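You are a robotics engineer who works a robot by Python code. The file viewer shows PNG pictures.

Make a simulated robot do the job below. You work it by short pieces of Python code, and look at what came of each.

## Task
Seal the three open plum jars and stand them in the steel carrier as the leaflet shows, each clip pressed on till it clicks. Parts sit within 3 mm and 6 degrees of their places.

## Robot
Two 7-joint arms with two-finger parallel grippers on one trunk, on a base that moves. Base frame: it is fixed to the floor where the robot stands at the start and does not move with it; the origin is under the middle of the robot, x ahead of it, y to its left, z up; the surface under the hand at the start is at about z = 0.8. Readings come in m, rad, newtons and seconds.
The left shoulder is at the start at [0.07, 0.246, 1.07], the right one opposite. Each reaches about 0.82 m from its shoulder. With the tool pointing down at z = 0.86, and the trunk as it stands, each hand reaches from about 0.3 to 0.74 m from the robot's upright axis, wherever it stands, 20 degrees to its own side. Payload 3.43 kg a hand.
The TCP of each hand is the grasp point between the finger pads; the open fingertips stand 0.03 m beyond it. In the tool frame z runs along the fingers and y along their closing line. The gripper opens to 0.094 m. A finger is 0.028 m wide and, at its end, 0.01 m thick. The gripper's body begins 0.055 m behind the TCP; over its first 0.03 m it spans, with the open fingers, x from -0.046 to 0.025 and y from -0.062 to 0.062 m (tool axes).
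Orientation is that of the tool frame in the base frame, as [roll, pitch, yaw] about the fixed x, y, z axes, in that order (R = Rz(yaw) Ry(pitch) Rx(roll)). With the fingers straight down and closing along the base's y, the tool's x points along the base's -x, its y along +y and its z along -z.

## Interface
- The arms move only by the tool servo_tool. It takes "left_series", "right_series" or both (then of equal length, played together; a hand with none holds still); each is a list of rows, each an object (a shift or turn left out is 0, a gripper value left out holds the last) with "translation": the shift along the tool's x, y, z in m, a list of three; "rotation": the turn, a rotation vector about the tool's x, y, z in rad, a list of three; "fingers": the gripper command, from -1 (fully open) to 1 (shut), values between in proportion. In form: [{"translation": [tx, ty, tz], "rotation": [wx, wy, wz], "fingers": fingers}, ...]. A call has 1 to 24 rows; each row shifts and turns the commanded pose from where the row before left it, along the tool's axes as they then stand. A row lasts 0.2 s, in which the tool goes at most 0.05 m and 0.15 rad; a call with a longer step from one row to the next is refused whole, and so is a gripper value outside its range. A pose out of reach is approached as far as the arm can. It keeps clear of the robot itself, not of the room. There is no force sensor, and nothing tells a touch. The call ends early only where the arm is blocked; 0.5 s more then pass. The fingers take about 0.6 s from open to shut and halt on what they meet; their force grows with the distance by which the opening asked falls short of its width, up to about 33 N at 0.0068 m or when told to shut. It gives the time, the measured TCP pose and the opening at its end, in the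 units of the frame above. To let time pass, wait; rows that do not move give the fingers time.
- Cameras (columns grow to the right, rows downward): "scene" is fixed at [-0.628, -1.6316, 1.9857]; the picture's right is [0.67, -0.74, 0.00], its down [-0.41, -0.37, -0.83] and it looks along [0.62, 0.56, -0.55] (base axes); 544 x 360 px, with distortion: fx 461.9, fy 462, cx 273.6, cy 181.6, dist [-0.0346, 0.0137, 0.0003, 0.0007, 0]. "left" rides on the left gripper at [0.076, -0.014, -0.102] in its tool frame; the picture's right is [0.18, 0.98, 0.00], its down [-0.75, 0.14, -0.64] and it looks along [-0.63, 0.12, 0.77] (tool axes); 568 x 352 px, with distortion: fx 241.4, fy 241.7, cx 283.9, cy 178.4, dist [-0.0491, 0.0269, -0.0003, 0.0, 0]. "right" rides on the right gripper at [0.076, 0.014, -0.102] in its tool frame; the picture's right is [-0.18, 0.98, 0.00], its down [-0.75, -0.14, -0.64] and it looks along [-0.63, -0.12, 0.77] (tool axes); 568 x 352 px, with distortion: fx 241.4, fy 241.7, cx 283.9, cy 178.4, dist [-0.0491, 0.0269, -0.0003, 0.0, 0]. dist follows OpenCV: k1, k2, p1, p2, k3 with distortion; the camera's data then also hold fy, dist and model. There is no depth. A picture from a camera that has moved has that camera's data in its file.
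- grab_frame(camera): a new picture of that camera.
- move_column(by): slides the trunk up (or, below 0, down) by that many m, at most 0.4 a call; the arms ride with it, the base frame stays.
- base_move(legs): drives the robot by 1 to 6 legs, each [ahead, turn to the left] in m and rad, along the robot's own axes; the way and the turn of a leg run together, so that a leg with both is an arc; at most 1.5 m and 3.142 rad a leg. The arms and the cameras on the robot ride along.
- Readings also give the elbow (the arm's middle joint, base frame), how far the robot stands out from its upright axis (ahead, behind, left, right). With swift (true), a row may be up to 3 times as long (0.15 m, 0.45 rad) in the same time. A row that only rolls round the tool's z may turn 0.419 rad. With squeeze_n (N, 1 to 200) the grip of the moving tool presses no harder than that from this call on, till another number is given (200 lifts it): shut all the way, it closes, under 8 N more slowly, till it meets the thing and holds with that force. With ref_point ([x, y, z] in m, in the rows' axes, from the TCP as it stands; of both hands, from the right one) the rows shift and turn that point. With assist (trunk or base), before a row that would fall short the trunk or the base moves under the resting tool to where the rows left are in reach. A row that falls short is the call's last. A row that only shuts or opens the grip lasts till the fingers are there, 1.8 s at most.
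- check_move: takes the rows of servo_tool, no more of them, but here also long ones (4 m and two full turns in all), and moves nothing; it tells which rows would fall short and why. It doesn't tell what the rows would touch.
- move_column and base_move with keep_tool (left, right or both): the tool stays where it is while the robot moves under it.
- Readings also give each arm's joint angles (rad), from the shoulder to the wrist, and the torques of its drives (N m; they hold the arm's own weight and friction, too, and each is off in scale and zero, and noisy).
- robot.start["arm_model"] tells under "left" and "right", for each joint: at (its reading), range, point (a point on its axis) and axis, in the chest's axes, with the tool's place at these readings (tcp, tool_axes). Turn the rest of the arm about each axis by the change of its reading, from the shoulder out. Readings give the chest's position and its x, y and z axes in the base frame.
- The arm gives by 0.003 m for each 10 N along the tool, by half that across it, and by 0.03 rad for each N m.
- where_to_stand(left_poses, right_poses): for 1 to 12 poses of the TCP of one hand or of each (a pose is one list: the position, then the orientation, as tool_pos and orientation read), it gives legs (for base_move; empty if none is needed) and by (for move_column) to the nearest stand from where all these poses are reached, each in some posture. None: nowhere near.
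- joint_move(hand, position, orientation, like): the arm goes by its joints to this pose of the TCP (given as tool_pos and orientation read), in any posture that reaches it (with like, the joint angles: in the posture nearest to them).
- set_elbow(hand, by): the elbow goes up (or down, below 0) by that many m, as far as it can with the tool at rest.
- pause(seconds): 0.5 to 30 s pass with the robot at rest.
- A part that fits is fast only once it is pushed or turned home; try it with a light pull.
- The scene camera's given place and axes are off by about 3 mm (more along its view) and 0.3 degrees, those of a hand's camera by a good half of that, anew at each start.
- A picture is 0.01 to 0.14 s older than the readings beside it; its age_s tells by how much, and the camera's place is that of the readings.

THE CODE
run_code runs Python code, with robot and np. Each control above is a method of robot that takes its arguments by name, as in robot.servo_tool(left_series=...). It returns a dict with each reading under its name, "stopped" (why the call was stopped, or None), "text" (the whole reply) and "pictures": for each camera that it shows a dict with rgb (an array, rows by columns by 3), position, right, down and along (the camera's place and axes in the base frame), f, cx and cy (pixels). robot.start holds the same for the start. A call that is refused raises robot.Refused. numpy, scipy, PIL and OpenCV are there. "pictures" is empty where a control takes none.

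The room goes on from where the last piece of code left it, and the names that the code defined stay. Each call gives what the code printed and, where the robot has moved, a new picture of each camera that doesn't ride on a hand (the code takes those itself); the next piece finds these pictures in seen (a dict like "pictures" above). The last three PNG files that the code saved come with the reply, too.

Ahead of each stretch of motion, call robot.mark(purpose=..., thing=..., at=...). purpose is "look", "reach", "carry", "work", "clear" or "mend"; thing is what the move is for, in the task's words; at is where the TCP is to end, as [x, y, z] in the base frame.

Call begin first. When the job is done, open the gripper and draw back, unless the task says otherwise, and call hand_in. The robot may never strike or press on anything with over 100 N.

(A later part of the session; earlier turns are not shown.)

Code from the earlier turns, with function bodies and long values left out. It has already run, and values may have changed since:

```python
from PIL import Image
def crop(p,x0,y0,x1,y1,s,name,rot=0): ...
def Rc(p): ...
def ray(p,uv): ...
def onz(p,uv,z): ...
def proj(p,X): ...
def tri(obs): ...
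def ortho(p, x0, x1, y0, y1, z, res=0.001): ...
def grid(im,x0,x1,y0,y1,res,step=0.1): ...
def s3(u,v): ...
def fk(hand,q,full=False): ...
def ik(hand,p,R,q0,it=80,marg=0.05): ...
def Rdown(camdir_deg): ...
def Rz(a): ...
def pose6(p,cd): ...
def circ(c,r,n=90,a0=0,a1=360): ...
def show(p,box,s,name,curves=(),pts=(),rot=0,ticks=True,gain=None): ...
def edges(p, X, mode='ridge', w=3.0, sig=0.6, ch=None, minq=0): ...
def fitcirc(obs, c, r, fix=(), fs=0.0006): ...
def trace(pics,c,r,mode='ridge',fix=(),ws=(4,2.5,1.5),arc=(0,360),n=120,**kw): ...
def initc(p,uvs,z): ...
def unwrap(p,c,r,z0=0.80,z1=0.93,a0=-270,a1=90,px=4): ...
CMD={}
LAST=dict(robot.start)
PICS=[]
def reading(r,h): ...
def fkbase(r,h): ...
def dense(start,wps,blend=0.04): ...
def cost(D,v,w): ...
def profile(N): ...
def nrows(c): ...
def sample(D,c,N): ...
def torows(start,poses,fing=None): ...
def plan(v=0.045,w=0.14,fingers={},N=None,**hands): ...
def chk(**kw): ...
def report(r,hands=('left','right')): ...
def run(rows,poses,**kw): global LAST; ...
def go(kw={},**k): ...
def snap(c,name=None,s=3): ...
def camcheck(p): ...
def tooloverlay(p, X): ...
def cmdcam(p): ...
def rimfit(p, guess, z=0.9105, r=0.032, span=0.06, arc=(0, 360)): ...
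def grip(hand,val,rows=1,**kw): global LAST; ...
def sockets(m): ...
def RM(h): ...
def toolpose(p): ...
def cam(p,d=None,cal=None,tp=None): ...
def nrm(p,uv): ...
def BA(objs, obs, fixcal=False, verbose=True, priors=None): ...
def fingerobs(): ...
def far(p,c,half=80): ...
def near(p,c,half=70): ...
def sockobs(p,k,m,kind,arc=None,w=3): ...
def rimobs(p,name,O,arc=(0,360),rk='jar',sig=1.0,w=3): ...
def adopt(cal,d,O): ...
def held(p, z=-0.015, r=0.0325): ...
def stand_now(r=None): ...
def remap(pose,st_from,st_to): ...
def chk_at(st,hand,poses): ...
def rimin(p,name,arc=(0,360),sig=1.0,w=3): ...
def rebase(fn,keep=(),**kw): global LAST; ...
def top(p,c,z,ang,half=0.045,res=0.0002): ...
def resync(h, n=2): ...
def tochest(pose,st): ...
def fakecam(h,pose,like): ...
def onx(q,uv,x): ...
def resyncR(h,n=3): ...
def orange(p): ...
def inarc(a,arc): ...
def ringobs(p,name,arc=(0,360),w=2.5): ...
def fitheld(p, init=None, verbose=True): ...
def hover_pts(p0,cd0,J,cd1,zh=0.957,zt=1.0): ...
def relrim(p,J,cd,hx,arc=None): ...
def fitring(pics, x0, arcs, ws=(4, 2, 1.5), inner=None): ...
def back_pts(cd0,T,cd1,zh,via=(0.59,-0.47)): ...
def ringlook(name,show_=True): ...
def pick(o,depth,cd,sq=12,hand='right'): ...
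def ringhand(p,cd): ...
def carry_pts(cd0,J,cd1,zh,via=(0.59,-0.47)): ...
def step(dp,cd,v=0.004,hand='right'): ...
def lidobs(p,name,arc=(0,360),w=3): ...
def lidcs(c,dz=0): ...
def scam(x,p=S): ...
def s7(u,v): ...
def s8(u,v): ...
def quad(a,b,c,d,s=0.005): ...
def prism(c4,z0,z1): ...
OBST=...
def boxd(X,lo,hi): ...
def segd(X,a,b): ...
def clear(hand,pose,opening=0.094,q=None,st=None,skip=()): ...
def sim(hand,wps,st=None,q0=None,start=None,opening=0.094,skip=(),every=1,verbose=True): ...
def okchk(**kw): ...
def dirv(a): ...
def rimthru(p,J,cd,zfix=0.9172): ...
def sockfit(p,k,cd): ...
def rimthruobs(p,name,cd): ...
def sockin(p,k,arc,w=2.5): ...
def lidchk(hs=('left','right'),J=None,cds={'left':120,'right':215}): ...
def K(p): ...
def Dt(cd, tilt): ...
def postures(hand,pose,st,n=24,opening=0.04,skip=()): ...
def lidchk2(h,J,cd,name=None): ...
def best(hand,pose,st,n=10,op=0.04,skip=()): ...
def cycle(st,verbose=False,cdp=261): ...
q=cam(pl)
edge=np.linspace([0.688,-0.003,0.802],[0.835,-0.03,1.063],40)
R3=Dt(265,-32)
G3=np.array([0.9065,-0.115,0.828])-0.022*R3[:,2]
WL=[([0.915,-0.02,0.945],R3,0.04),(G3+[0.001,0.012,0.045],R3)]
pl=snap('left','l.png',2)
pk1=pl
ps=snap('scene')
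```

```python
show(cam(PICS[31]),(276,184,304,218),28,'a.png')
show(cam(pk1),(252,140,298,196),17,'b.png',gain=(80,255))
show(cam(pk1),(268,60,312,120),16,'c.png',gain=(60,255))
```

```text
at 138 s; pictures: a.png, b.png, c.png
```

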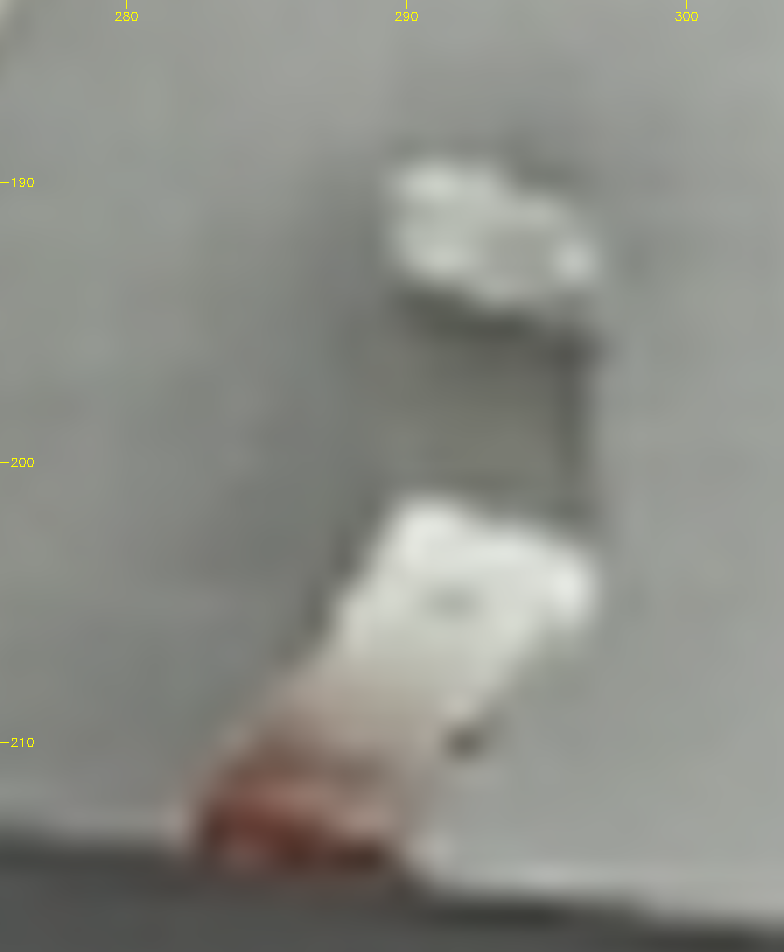

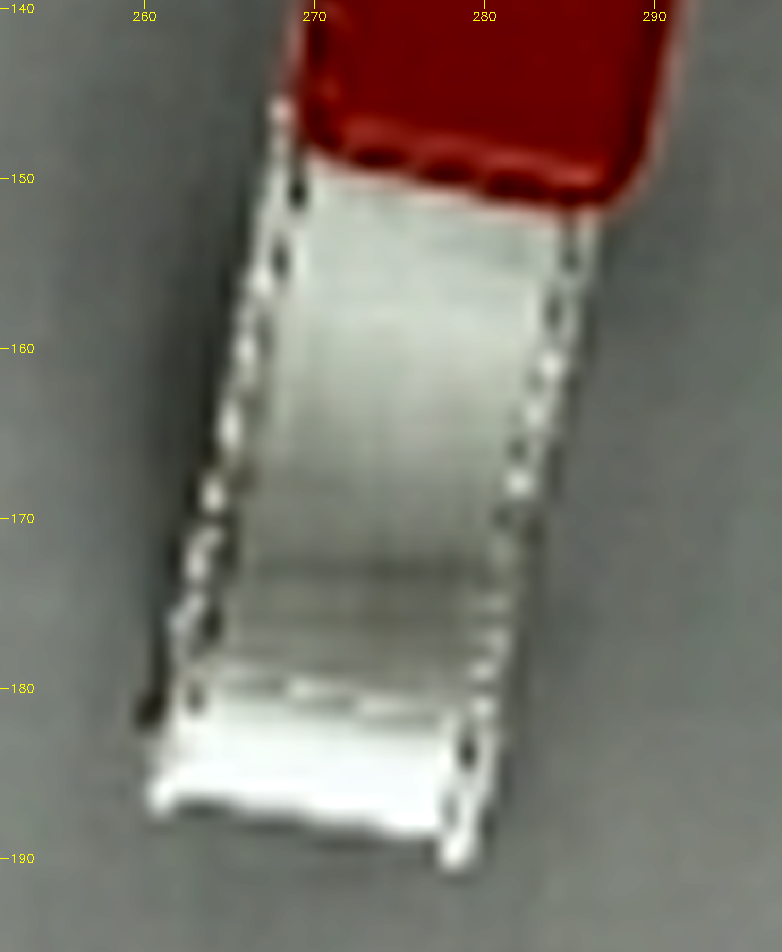

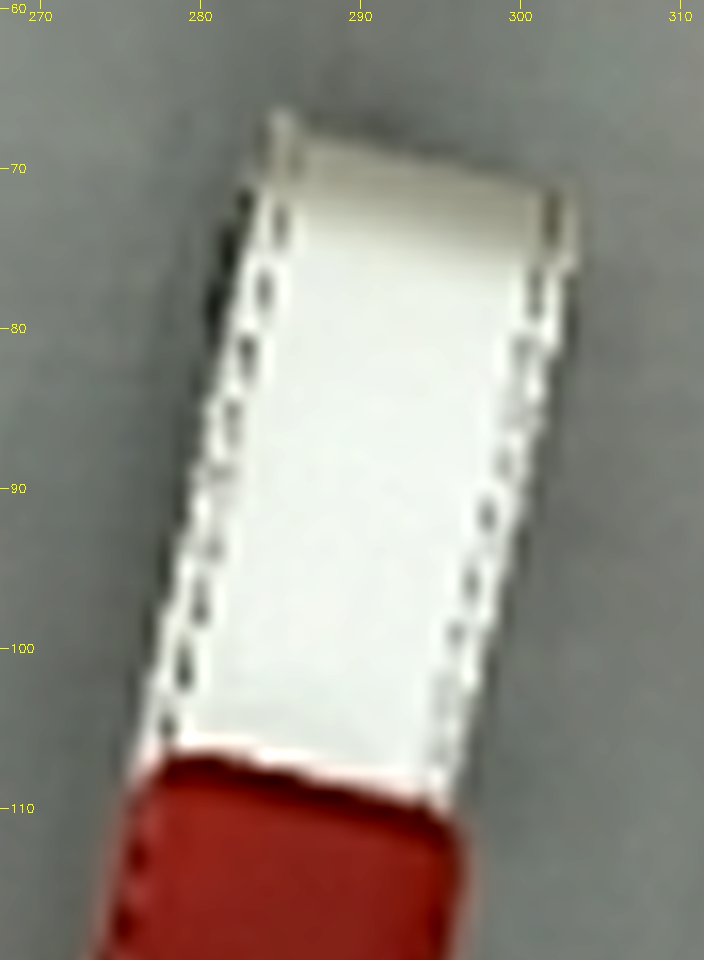

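```python
q31,q85,q86=cam(PICS[31]),cam(PICS[85]),cam(PICS[86])
print('end',tri([(q86,(270,187.3)),(q85,(286.7,24.5)),(q31,(293.2,202.0))]))
print('end 85/86',tri([(q86,(270,187.3)),(q85,(286.7,24.5))]))
print('foot',tri([(q85,(283.3,40.3)),(q31,(293.2,189.7))]))
for v in (211.5,212.5,213.5,214.5):print('red base',v,tri([(q86,(277.5,150.7)),(q31,(286.3,v))]))
for z in (0.83,0.835,0.84,0.845):
    a=onz(q86,(270,187.3),z);b=onz(q86,(294.3,69.3),z);c=onz(q86,(278.5,150.8),z);d_=onz(q86,(286.8,108),z)
    print(z,'bow mid',np.round((a+b)/2,4),'len %.4f'%np.linalg.norm(a-b),'ang %.1f'%np.degrees(np.arctan2(*(a-b)[1::-1])),'red mid',np.round((c+d_)/2,4),'len %.4f'%np.linalg.norm(c-d_),
      'w band %.4f %.4f'%(np.linalg.norm(onz(q86,(267.2,150),z)-onz(q86,(286.6,153),z)),np.linalg.norm(onz(q86,(261.2,180),z)-onz(q86,(280.7,182.5),z))),'w red %.4f'%np.linalg.norm(onz(q86,(272,127.5),z)-onz(q86,(293.5,131),z)))
print('cam',q86['position'])
ap=onz(q86,(345,132),0.799);b0=onz(q86,(497,178),0.799);print('prop',ap,b0)
dirp=(b0-ap)/np.linalg.norm(b0-ap);nn=np.cross(dirp,[0,0,1])
rr=ray(q86,(568,148))[0];X=q86['position']+rr*((ap-q86['position'])@nn)/(rr@nn);print('prop top',X)
```

```text
end (array([ 0.9113, -0.069 ,  0.8276]), [array([0.1, 0. ]), array([-0.2,  0. ]), array([-0.1,  0. ])])
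end 85/86 (array([ 0.9112, -0.069 ,  0.8277]), [array([0.2, 0. ]), array([-0.1, -0. ])])
foot (array([ 0.9114, -0.0654,  0.7967]), [array([-0.1,  0.1]), array([-0.,  0.])])
red base 211.5 (array([ 0.9067, -0.0989,  0.8267]), [array([ 0.6, -0.2]), array([ 0.3, -0. ])])
red base 212.5 (array([ 0.9068, -0.099 ,  0.8292]), [array([ 0.7, -0.2]), array([ 0.3, -0. ])])
red base 213.5 (array([ 0.9069, -0.0991,  0.8317]), [array([ 0.9, -0.2]), array([ 0.4, -0. ])])
red base 214.5 (array([ 0.907 , -0.0992,  0.8342]), [array([ 1. , -0.3]), array([ 0.4, -0. ])])
0.83 bow mid [ 0.9052 -0.1152  0.83  ] len 0.0922 ang 82.1 red mid [ 0.9046 -0.1153  0.83  ] len 0.0333 w band 0.0154 0.0156 w red 0.0169
0.835 bow mid [ 0.9056 -0.1149  0.835 ] len 0.0898 ang 82.1 red mid [ 0.9051 -0.115   0.835 ] len 0.0324 w band 0.0150 0.0152 w red 0.0165
0.84 bow mid [ 0.9061 -0.1146  0.84  ] len 0.0874 ang 82.1 red mid [ 0.9055 -0.1147  0.84  ] len 0.0316 w band 0.0146 0.0148 w red 0.0161
0.845 bow mid [ 0.9065 -0.1143  0.845 ] len 0.0849 ang 82.1 red mid [ 0.906  -0.1144  0.845 ] len 0.0307 w band 0.0142 0.0144 w red 0.0156
cam [ 0.922  -0.1043  1.0195]
prop [ 0.8435 -0.1194  0.799 ] [ 0.6739 -0.0855  0.799 ]
prop top [ 0.8002 -0.1108  0.936 ]
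at 138 s; pictures: none, as the robot has not moved
```

```python
t,Rr=q86['tool'];w=0.0234
cs=np.array([[x,y,0.03] for y in (-w,w) for x in np.linspace(-0.014,0.014,5)])@Rr.T+t
show(q86,(220,95,350,200),8,'a.png',curves=[cs])
top_=X+(X-ap)*0.45
OBST['prop']=np.array([a*ap+b*top_+(1-a-b)*b0 for a in np.linspace(0,1,60) for b in np.linspace(0,1-a,max(2,int(40*(1-a))))])
def gpose(c,cd,tilt,zc):
    # TCP so that the lowest pad corner is at zc and the patch on the 9 mm block is centred on c
    R_=Dt(cd,tilt);u=np.array([np.cos(np.radians(cd)),np.sin(np.radians(cd)),0])
    if tilt==0: return np.array([c[0],c[1],zc+0.03]),R_
    corner=R_@np.array([-0.014,0,0.03]);a=np.radians(abs(tilt));off=0.009*(1/np.tan(a)-np.tan(a))/3
    return np.array([c[0],c[1],zc])-corner-off*u,R_
G3,R3=gpose([0.9051,-0.1152],262.1,-32,0.8295);print(G3,CMD['left'][0],t)
sim('left',[(G3+[0,0.004,0.018],R3,0.01),(G3,R3)],opening=0.035)
print(clear('left',(G3,R3),0.035,skip=('plumleaf','rollers')))
```

```text
[ 0.9061 -0.1083  0.8624] [ 0.9085 -0.0914  0.8917] [ 0.9083 -0.092   0.8927]
min clear 0.030 ('plumleaf', 'fore', array([ 0.906, -0.107,  0.868])) ik err 0.0001 q end [ 1.92  0.48  0.77  1.15 -0.14 -1.03  2.21]
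(np.float64(0.04248033553887635), 'prop', 'tip')
at 138 s; pictures: a.png
```

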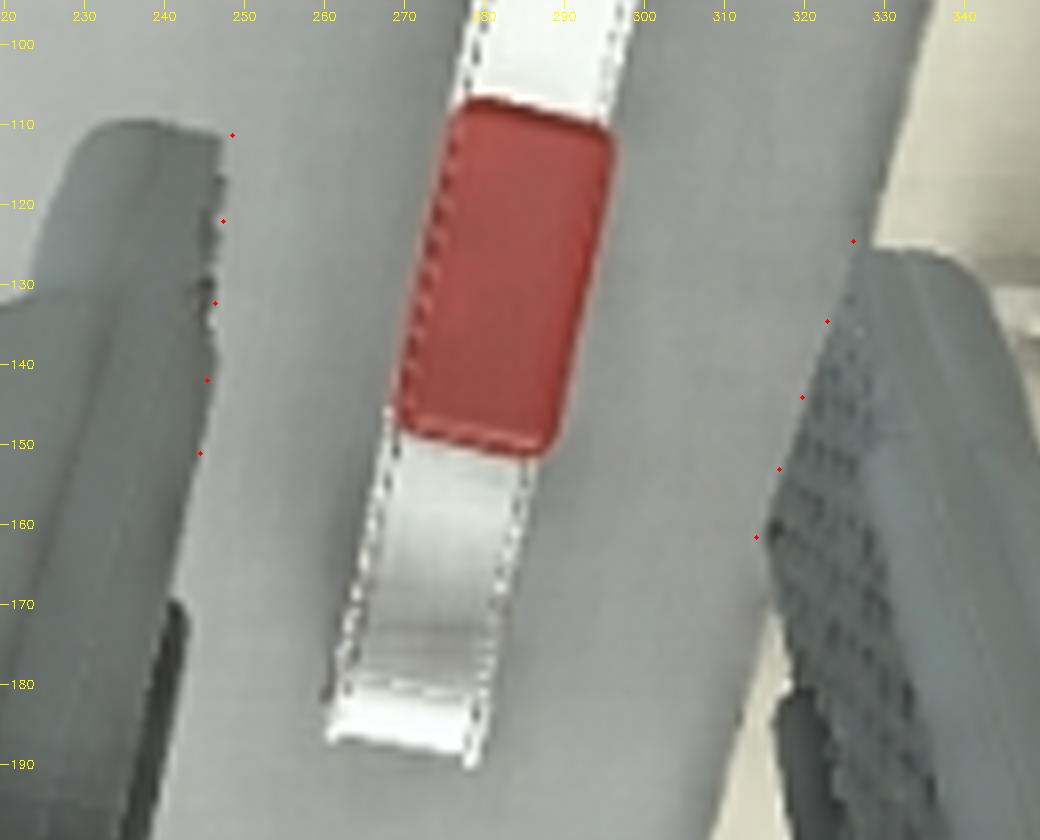

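```python
Gc=G3-(t-CMD['left'][0])-[0,0,0.0005]
r=go(left=[(Gc+[0,0.003,0.016],R3,0.008),(Gc,R3)],v=0.012,fingers={'left':0.3})
pl=snap('left');pk2=pl;q=cam(pl);t,Rr=q['tool'];print(t,t+Rr@[-0.014,0,0.03])
show(q,(220,50,350,230),5.5,'a.png')
```

```text
left t 139.3 pos [ 0.9056 -0.1086  0.8606] err mm [-0.7 -0.9 -0.2] fk [-0.8 -1.   1.3] rot [ 0.002  0.003 -0.001] open 0.0334 q [1.922, 0.478, 0.756, 1.152, -0.129, -1.026, 2.203]
pic 88 left
[ 0.906  -0.1085  0.8607] [ 0.9054 -0.1125  0.8278]
at 139 s; pictures: scene, a.png
```

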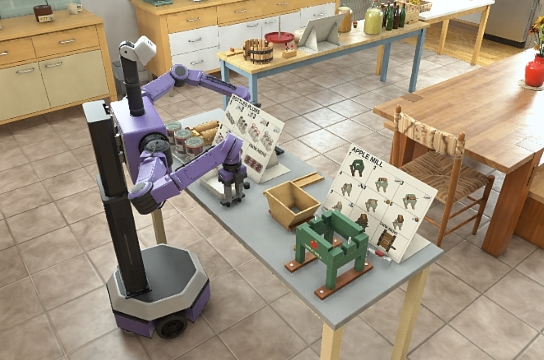

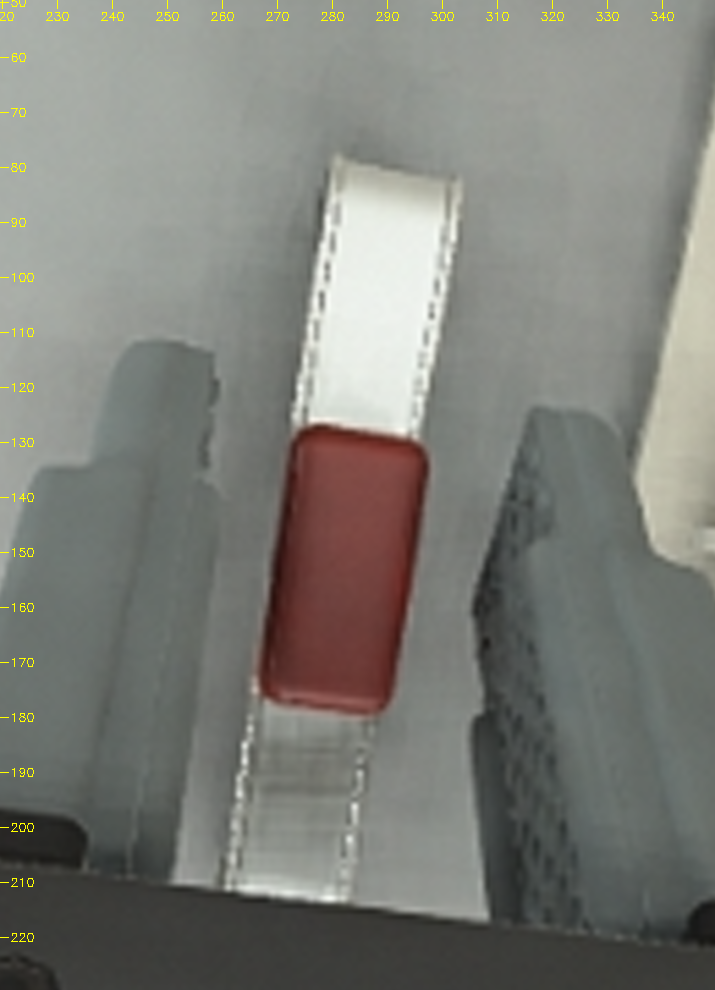

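```python
from scipy.ndimage import map_coordinates,gaussian_filter
def redmask(p):
    a=p['rgb'].astype(float);return (a[...,0]-0.5*(a[...,1]+a[...,2]))/(a.sum(2)/3+20)
def redfit(q,c,ang,z):
    # silhouette of the red block, laid on the plane z: centre, length, width, angle
    m=redmask(q);c=np.array([*c[:2],z]);out=[]
    for it in range(2):
        u=np.array([np.cos(ang),np.sin(ang),0]);v=np.array([-u[1],u[0],0])
        def cross(o,dv,rng_):
            s=np.linspace(0,rng_,200);uv=proj(q,o+s[:,None]*dv);f=map_coordinates(m,[uv[:,1],uv[:,0]],order=1);th=0.5*np.median(f[:60]);k=np.argmax(f<th)
            return s[k-1]+(s[k]-s[k-1])*(f[k-1]-th)/(f[k-1]-f[k])
        ys=np.linspace(-0.003,0.003,7);xs=np.linspace(-0.010,0.010,15)
        a=np.mean([cross(c+y*v,u,0.025) for y in ys]);b=np.mean([cross(c+y*v,-u,0.025) for y in ys])
        l=np.array([cross(c+x*u,v,0.015) for x in xs]);r_=np.array([cross(c+x*u,-v,0.015) for x in xs])
        k=np.polyfit(xs,(l-r_)/2,1);c=c+u*(a-b)/2+v*k[1];ang+=k[0]
    return c,a+b,np.mean(l+r_),np.degrees(ang)
for z in (0.828,0.832,0.836,0.84,0.844):
    for p in (pk1,pk2):
        c,L_,W_,A_=redfit(cam(p),[0.9052,-0.1151],np.radians(82),z);print(z,p['id'],np.round(c,4),'%.4f %.4f %.1f'%(L_,W_,A_))
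```

```text
0.828 86 [ 0.9044 -0.1154  0.828 ] 0.0334 0.0168 81.9
0.828 88 [ 0.9041 -0.1144  0.828 ] 0.0338 0.0168 82.3
0.832 86 [ 0.9048 -0.1152  0.832 ] 0.0327 0.0165 81.9
0.832 88 [ 0.9045 -0.1146  0.832 ] 0.0330 0.0164 82.3
0.836 86 [ 0.9051 -0.115   0.836 ] 0.0320 0.0161 81.9
0.836 88 [ 0.9049 -0.1148  0.836 ] 0.0321 0.0160 82.3
0.84 86 [ 0.9055 -0.1147  0.84  ] 0.0313 0.0158 82.0
0.84 88 [ 0.9053 -0.1149  0.84  ] 0.0313 0.0155 82.3
0.844 86 [ 0.9059 -0.1145  0.844 ] 0.0306 0.0154 82.0
0.844 88 [ 0.9056 -0.1151  0.844 ] 0.0304 0.0151 82.3
at 139 s; pictures: none, as the robot has not moved
```

```python
r=grip('left',1,squeeze_n=200)
pl=snap('left');pk3=pl;q=cam(pl);t,Rr=q['tool']
c,L_,W_,A_=redfit(q,[0.9052,-0.1149],np.radians(82),0.8375);print(c,L_,W_,A_)
show(q,(220,50,350,230),5.5,'a.png')
```

```text
left t 139.9 pos [ 0.9056 -0.1086  0.8605] err mm [-0.7 -0.9 -0.3] fk [-1.1 -0.8  0.1] rot [ 0.002  0.003 -0.001] open 0.0148 q [1.92, 0.478, 0.756, 1.152, -0.129, -1.026, 2.203]
pic 89 left
[ 0.9024 -0.1144  0.8375] 0.03205482722566535 0.010927527647909947 88.83515376353078
at 140 s; pictures: scene, a.png
```

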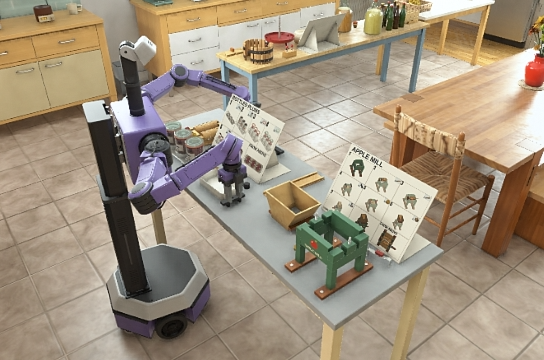

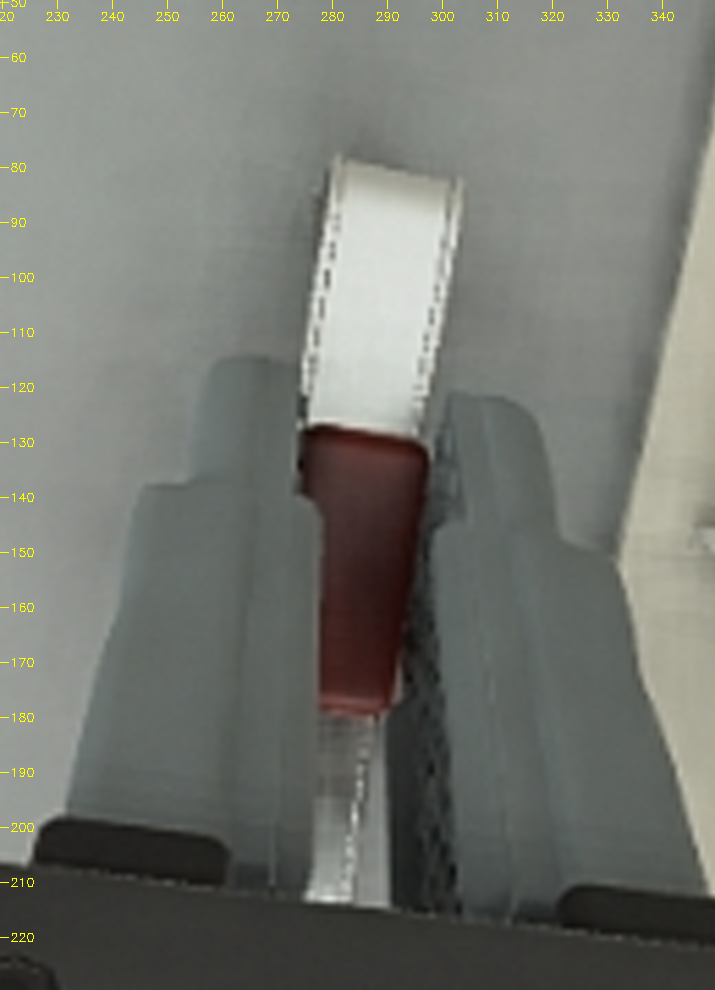

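```python
GR={}
def setgrasp(h,p,c,ang):
    t,Rr=cam(p)['tool'];Rc_=Rz(np.radians(ang));GR[h]=(Rr.T@(np.array(c)-t),Rr.T@Rc_)
def toolfor(h,c,ang):
    o,Rt=GR[h];R_=Rz(np.radians(ang))@Rt.T;return np.array(c)-R_@o,R_
def clipof(h,tp):
    o,Rt=GR[h];M=tp[1]@Rt;return tp[0]+tp[1]@o,M
setgrasp('left',pk3,[0.9050,-0.1148,0.7967],262.2);print(GR)
JM=np.array([0.5592,0.0418])
P0=CMD['left'][0]
W=[(P0+[0.002,0.010,0.04],R3,0.02),([0.915,0.02,0.985],Dt(258,-32),0.05),([0.82,0.12,1.03],Dt(210,-24),0.06),([0.67,0.09,1.04],Dt(130,-26),0.05),(*toolfor('left',[*JM,0.965],80.9),0.015),toolfor('left',[*JM,0.938],80.9)]
print(W[-1])
sim('left',W,opening=0.016,skip=('jars',))
Dn=dense(CMD['left'],W)
def clippts(h,tp):
    c,M=clipof(h,tp);return np.array([[x,0,z] for x in (-0.052,0,0.052) for z in (0,0.032)])@M.T+c
from scipy.spatial import cKDTree
def clipclear(h,Dn,skip=()):
    X=np.vstack([clippts(h,p) for p in Dn[::3]]);return {n:round(float(cKDTree(Y).query(X)[0].min())-0.008,3) for n,Y in OBST.items() if n not in skip}
print(clipclear('left',Dn));okchk(left=W)
```

```text
{'left': (array([-0.0282, -0.0001,  0.0574]), array([[ 0.8488,  0.0008,  0.5286],
       [-0.0008, -1.    ,  0.0028],
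       [ 0.5286, -0.0028, -0.8488]]))}
(array([0.5581, 0.0355, 1.0016]), array([[ 0.1335,  0.9873,  0.0863],
       [ 0.8383, -0.1589,  0.5216],
       [ 0.5286,  0.0028, -0.8488]]))
min clear 0.031 ('plumleaf', 'fore', array([ 0.907, -0.106,  0.869])) ik err 0.0002 q end [ 2.25  0.63  1.33  2.33  0.   -2.42  1.16]
{'plumleaf': 0.057, 'appleleaf': 0.609, 'hopper': 0.511, 'mill': 0.838, 'millfeet': 0.811, 'rollers': 0.046, 'jars': 0.006, 'crank': 0.289, 'tray': 0.213, 'prop': 0.054}
28 rows: every row is in reach
at 140 s; pictures: scene
```

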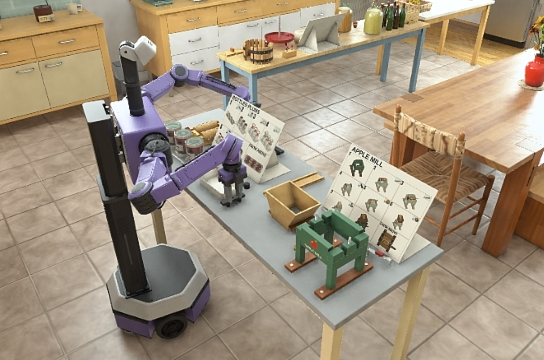

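```python
robot.mark(purpose='carry',thing='first clip',at=[0.558,0.0355,0.96])
r=go(left=W)
pl=snap('left','l.png',2);pk4=pl
show(cam(pl),(200,40,370,220),5.5,'a.png')
```

```text
left t 146.6 pos [0.5587 0.035  1.0021] err mm [ 0.6 -0.5  0.5] fk [-0.6 -1.2 -0. ] rot [ 0.004  0.004 -0.004] open 0.0148 q [2.232, 0.625, 1.34, 2.327, 0.009, -2.433, 1.176]
pic 90 left
at 147 s; pictures: scene, l.png, a.png
```

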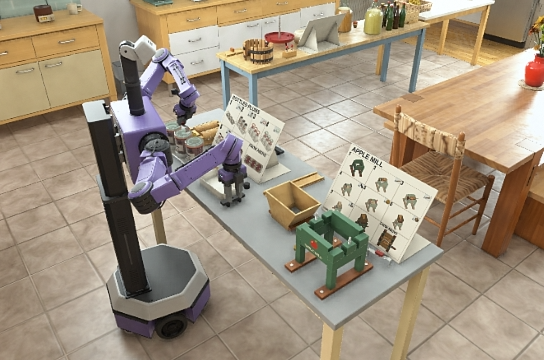

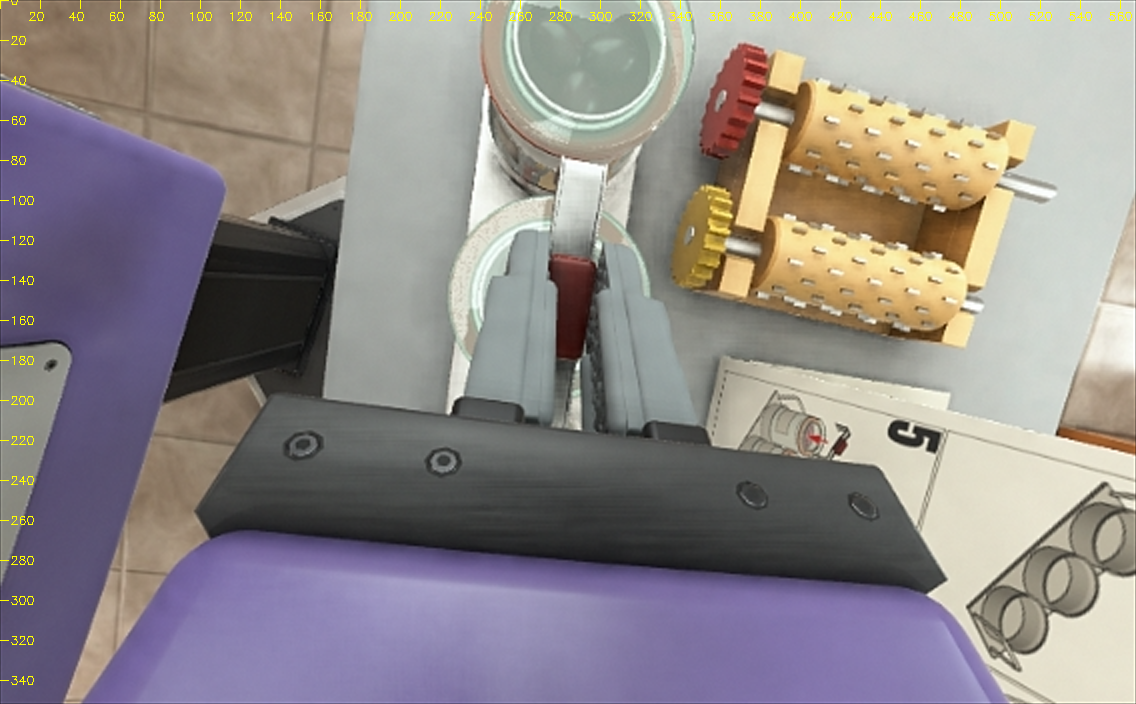

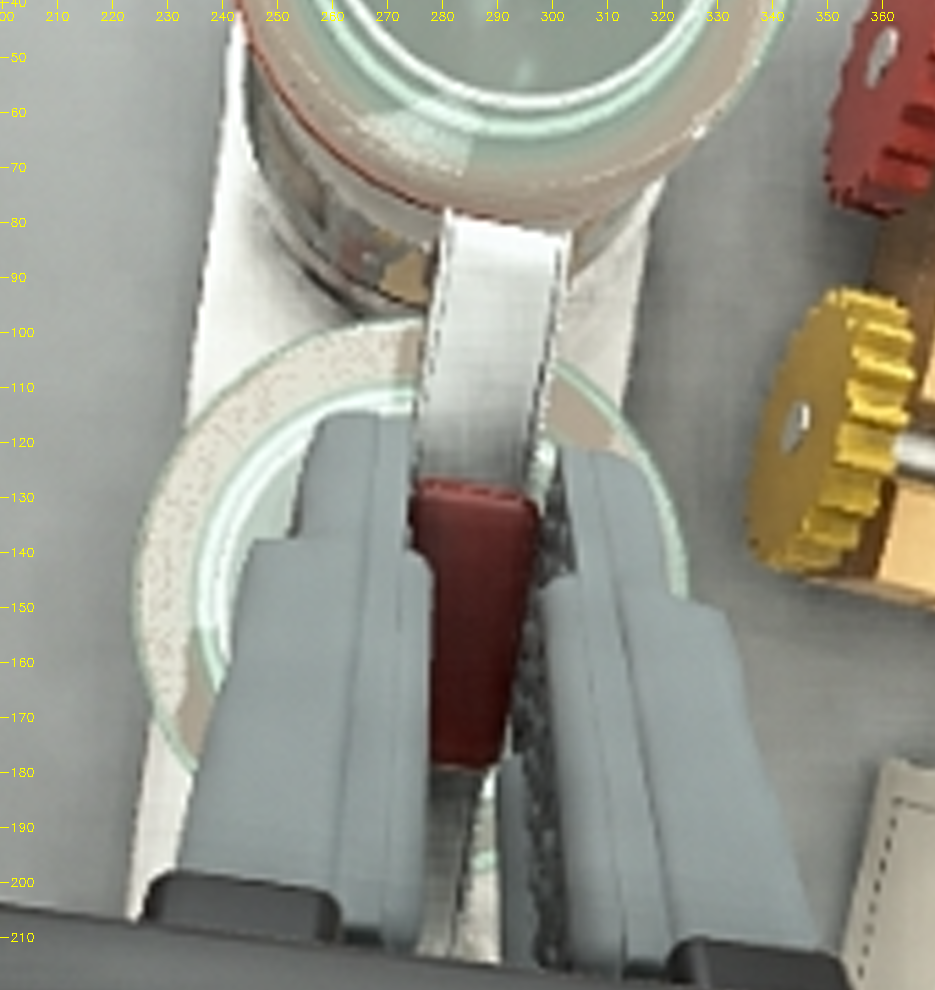

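```python
q=cam(pl);c,M=clipof('left',q['tool']);print('clip',c,np.degrees(np.arctan2(M[1,0],M[0,0])),M[:,2])
show(q,(210,0,350,210),5.5,'a.png',curves=[circ([*JM,0.9253],0.0298,40),circ([*JM,0.922],0.0435,40),circ([0.5762,0.1454,0.9253],0.0298,40)])
```

```text
clip [0.5592 0.0416 0.9377] 80.65171536871331 [ 0.004  -0.0041  1.    ]
at 147 s; pictures: a.png
```

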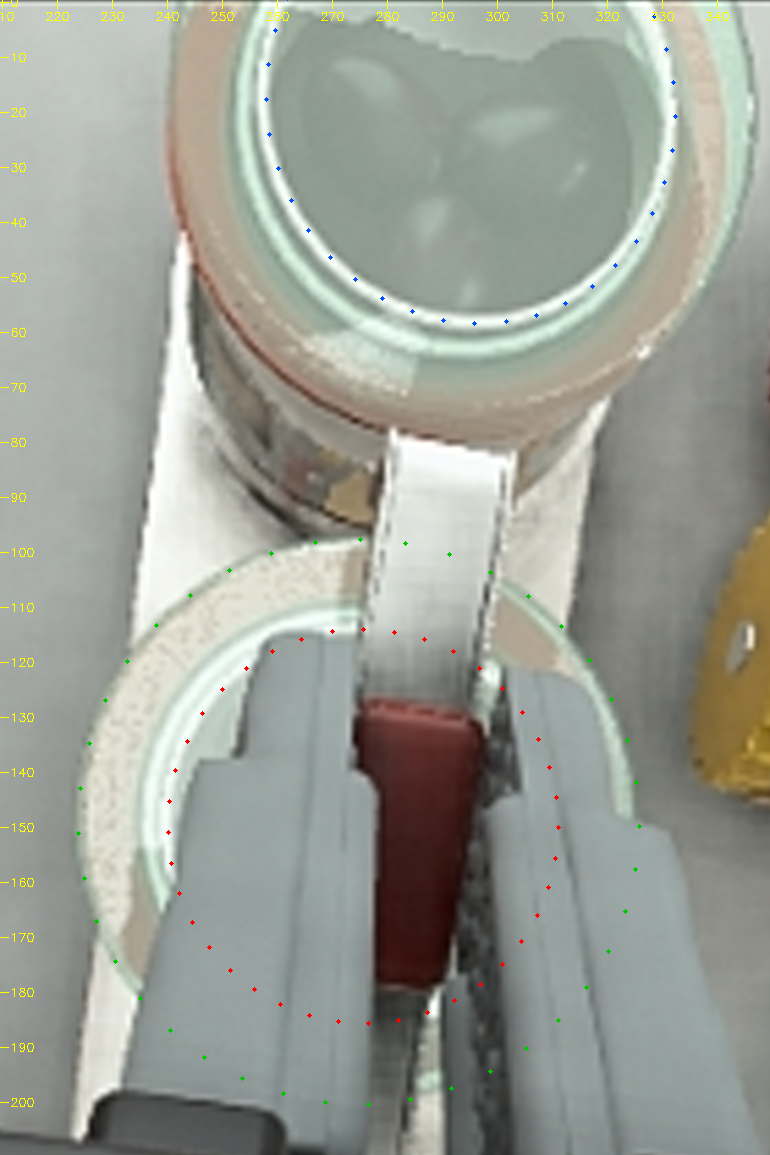

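```python
robot.mark(purpose='work',thing='first clip',at=[0.558,0.0355,0.957])
def dz(h,dp,v=0.006):
    r=go(**{h:[(CMD[h][0]+np.array(dp),CMD[h][1])]},v=v);print('   torques',r[h+'_joint torques']);return r
def cstat(h,name='a.png',box=(210,40,360,220)):
    p=snap(h);q=cam(p);c,M=clipof(h,q['tool']);print('   clip feet',np.round(c,4),'yaw %.1f'%np.degrees(np.arctan2(M[1,0],M[0,0])),np.round(M[:,2],3))
    if name:show(q,box,5.5,name)
    return p
print(LAST['left_joint torques'])
r=dz('left',[-0.0004,0.0006,-0.024],v=0.008);p=cstat('left')
```

```text
[12.16, 0.28, 7.31, -5.36, -0.01, 0.0, -0.09]
left t 148.0 pos [0.5567 0.0354 0.9788] err mm [-1.  -0.7  1.2] fk [-0.6 -0.3 -0. ] rot [ 0.002  0.005 -0.003] open 0.0148 q [2.152, 0.628, 1.342, 2.353, -0.073, -2.41, 1.199]
   torques [12.85, 0.28, 6.7, -4.96, 0.02, 0.02, -0.05]
pic 91 left
   clip feet [0.5585 0.0433 0.9149] yaw 80.7 [ 0.004 -0.004  1.   ]
at 148 s; pictures: scene, a.png
```

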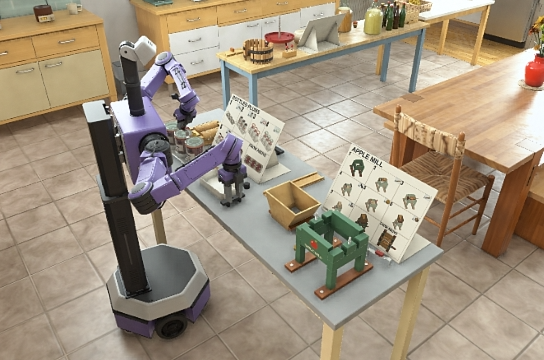

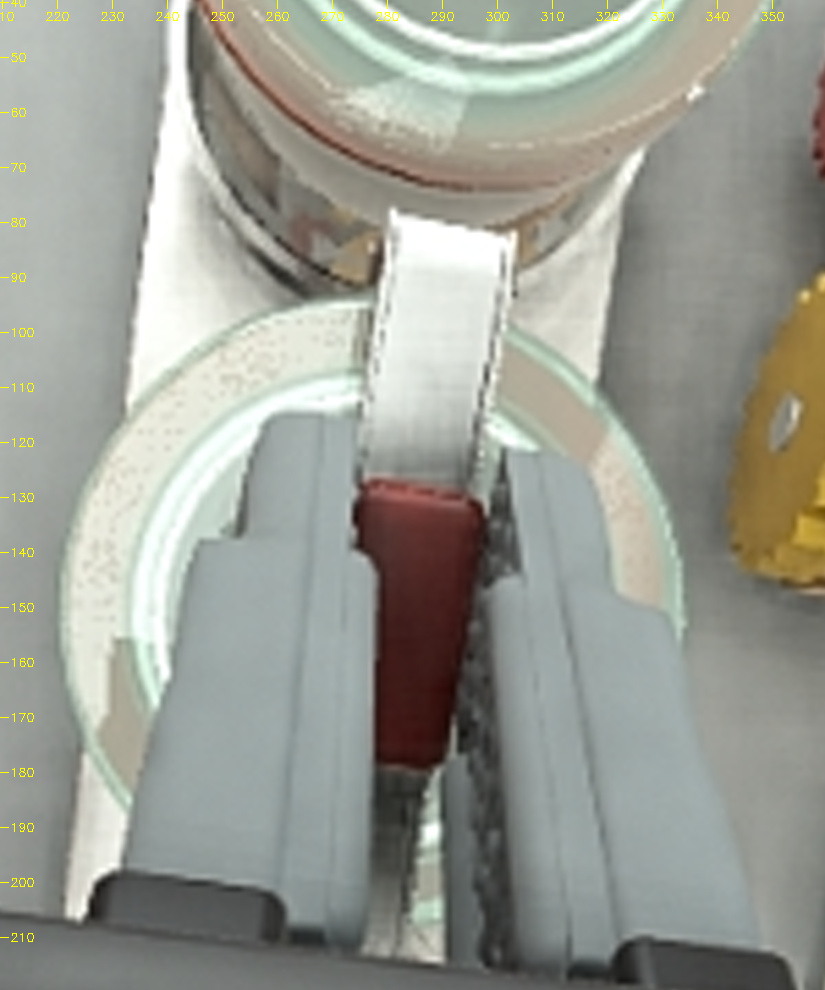

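```python
def lidedge(p,J,arcs,z=0.922,r0=0.0428):
    q=cam(p);x=np.array([*J,z,r0])
    for w in (3,2,1.5):
        ob=[(q,edges(q,circ(x[:3],x[3],30,*a),'ridge',w,sig=0.7,ch=[-1,1,0])[0]) for a in arcs]
        x,e=fitcirc(ob,x[:3],x[3],'z')
    return x,e,ob
for p_ in (pk4,p):
    x,e,ob=lidedge(p_,JM,[(95,210),(0,55)]);c,M=clipof('left',cam(p_)['tool']);print(x,e,'lid-clip',np.round((x[:2]-c[:2])*1e3,1))
show(cam(p),(210,40,360,220),5.5,'a.png',pts=np.vstack([o[1] for o in ob]))
```

```text
[0.5582 0.0425 0.922  0.0426] 8.891789484159404e-05 lid-clip [-1.   0.9]
[0.5584 0.043  0.922  0.0424] 7.692666469391943e-05 lid-clip [-0.1 -0.3]
at 148 s; pictures: a.png
```

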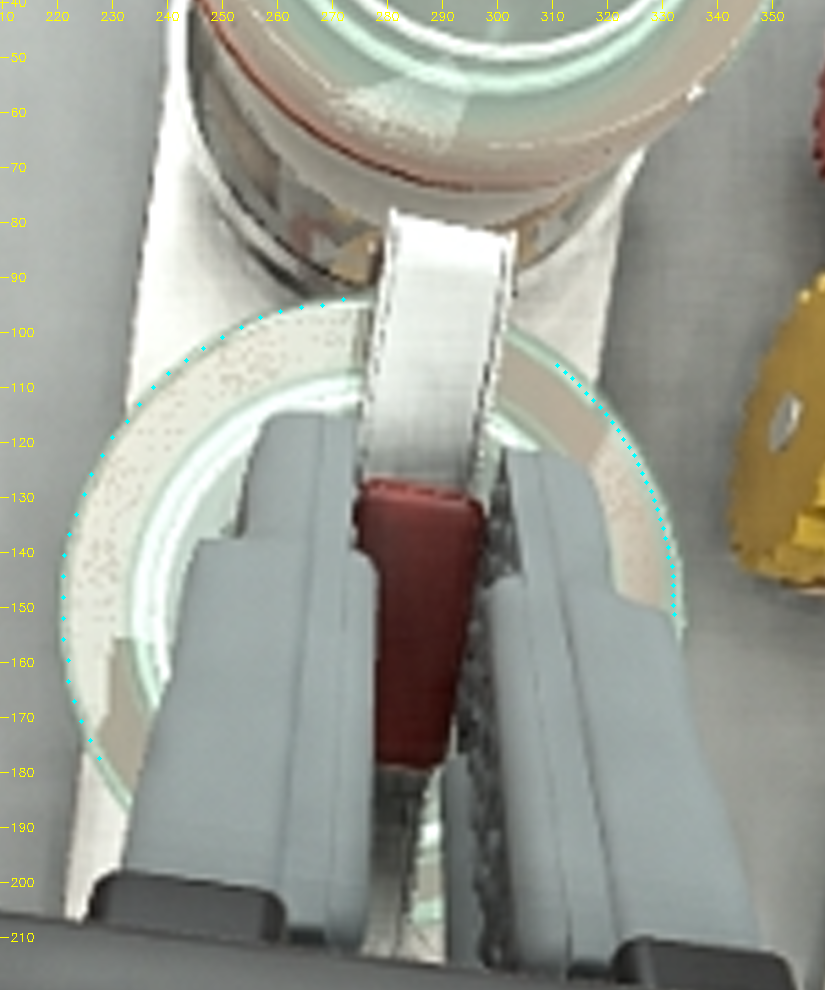

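```python
r=dz('left',[0,0,-0.014],v=0.004);p=cstat('left')
def lc(p,h='left',J=JM,arcs=[(95,210),(0,55)]):
    x,e,ob=lidedge(p,J,arcs);c,M=clipof(h,cam(p)['tool']);print('   lid',np.round(x,4),'lid-clip',np.round((x[:2]-c[:2])*1e3,1))
lc(p)
```

```text
left t 149.7 pos [0.5574 0.036  0.9644] err mm [-0.3 -0.1  0.8] fk [-0.5 -1.  -0.1] rot [ 0.002  0.005 -0.003] open 0.0148 q [2.108, 0.623, 1.332, 2.361, -0.134, -2.384, 1.199]
   torques [12.55, -0.25, 6.87, -4.27, 0.1, -0.06, -0.04]
pic 92 left
   clip feet [0.5582 0.0425 0.901 ] yaw 80.7 [ 0.005 -0.004  1.   ]
   lid [0.5578 0.0429 0.922  0.0423] lid-clip [-0.4  0.4]
at 150 s; pictures: scene, a.png
```

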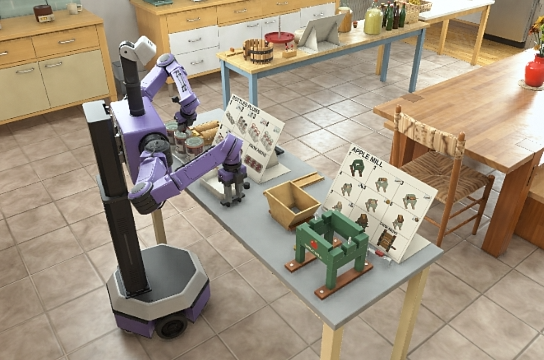

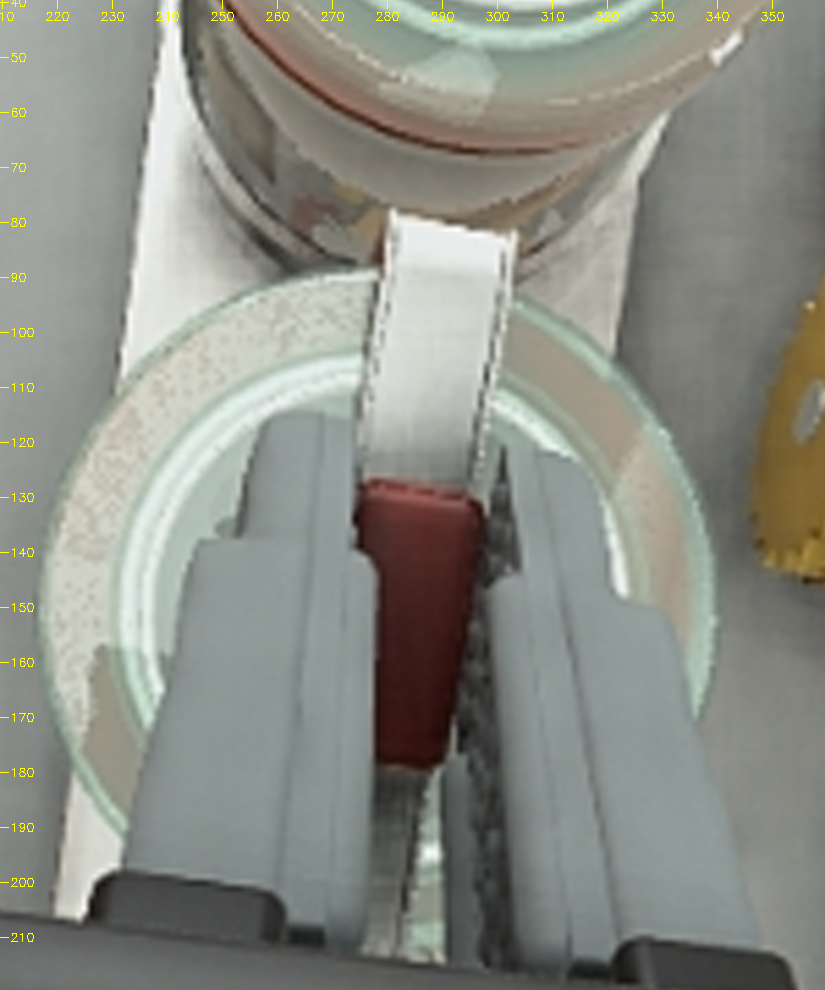

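```python
r=dz('left',[-0.0002,0.0002,-0.008],v=0.003);p=cstat('left');lc(p)
```

```text
left t 151.1 pos [0.5576 0.0351 0.9592] err mm [ 0.1 -1.2  3.6] fk [-0.1 -1.   4.3] rot [ 0.005  0.001 -0.003] open 0.0148 q [2.098, 0.618, 1.325, 2.363, -0.155, -2.375, 1.201]
   torques [8.87, -0.63, 4.08, -3.3, -0.38, 0.5, -0.06]
pic 93 left
   clip feet [0.5582 0.0423 0.896 ] yaw 80.7 [ 0.001 -0.005  1.   ]
   lid [0.5582 0.0424 0.922  0.042 ] lid-clip [-0.1  0.1]
at 151 s; pictures: scene, a.png
```

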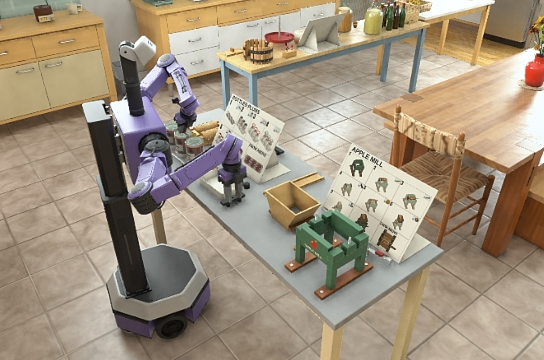

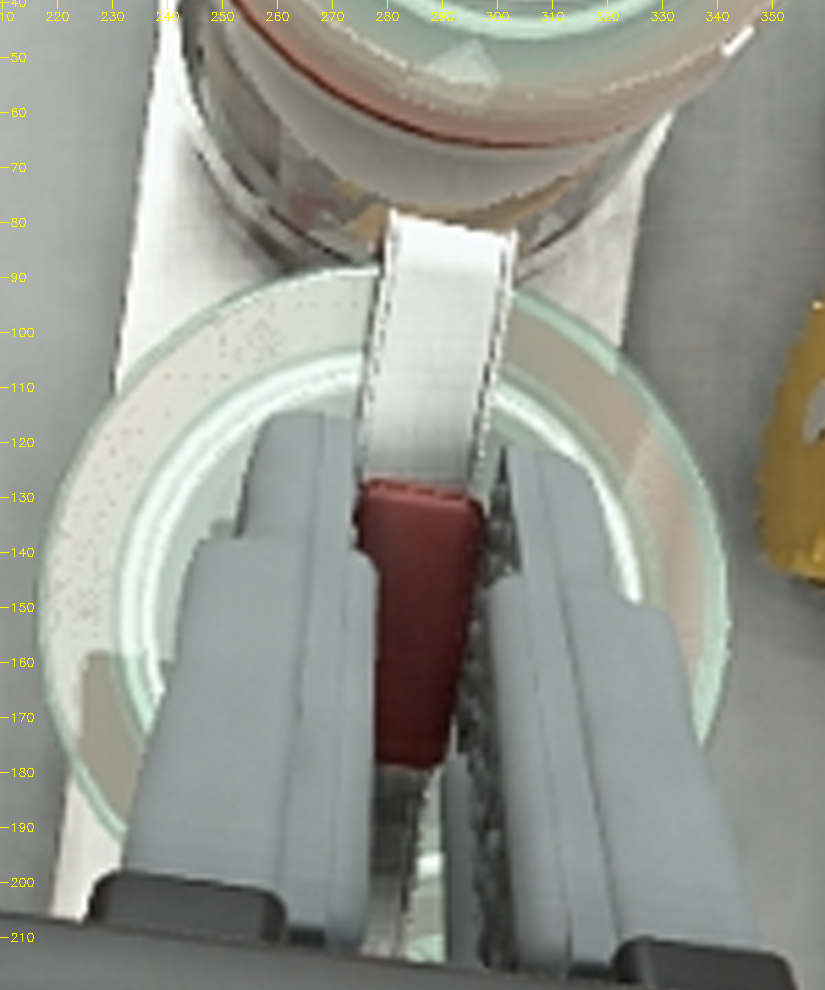

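```python
r=dz('left',[0,0.0008,-0.0055],v=0.003);p=cstat('left');lc(p)
```

```text
left t 152.0 pos [0.5572 0.0352 0.959 ] err mm [-0.3 -1.9  8.9] fk [-2.6 -1.  10.2] rot [ 0.006 -0.006 -0.004] open 0.0148 q [2.098, 0.616, 1.323, 2.365, -0.159, -2.374, 1.201]
   torques [4.86, -1.75, -0.09, -2.13, -0.36, 1.55, -0.11]
pic 94 left
   clip feet [0.5575 0.0426 0.8963] yaw 80.7 [-0.005 -0.006  1.   ]
   lid [0.5574 0.0425 0.922  0.0421] lid-clip [-0.1 -0. ]
at 152 s; pictures: scene, a.png
```

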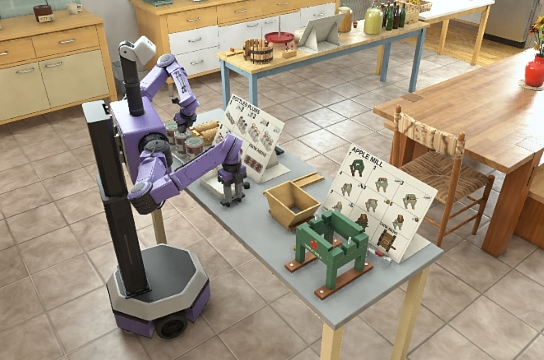

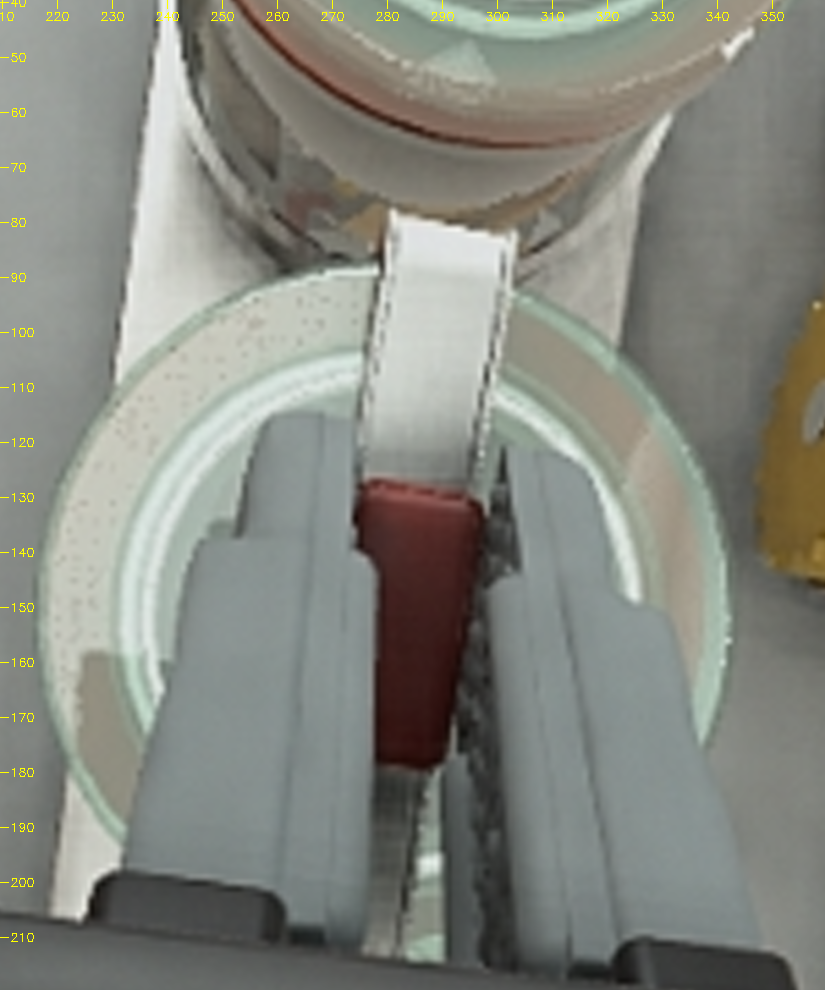

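```python
pA=p
r=dz('left',[0,-0.0010,0.0135],v=0.004);p=cstat('left');lc(p)
A=show(cam(pA),(200,30,370,220),4,None);B=show(cam(p),(200,30,370,220),4,None);Image.fromarray(np.hstack([A,B])).save('a.png')
```

```text
left t 153.6 pos [0.5581 0.0359 0.964 ] err mm [ 0.6 -0.2  0.4] fk [-0.4 -0.5  0.3] rot [ 0.003  0.004 -0.003] open 0.0148 q [2.101, 0.625, 1.333, 2.363, -0.138, -2.386, 1.204]
   torques [13.29, -0.51, 6.98, -4.84, 0.11, -0.13, -0.07]
pic 95 left
   clip feet [0.5589 0.0429 0.9014] yaw 80.7 [ 0.003 -0.004  1.   ]
   lid [0.5585 0.0429 0.922  0.0424] lid-clip [-0.4  0. ]
at 154 s; pictures: scene, a.png
```

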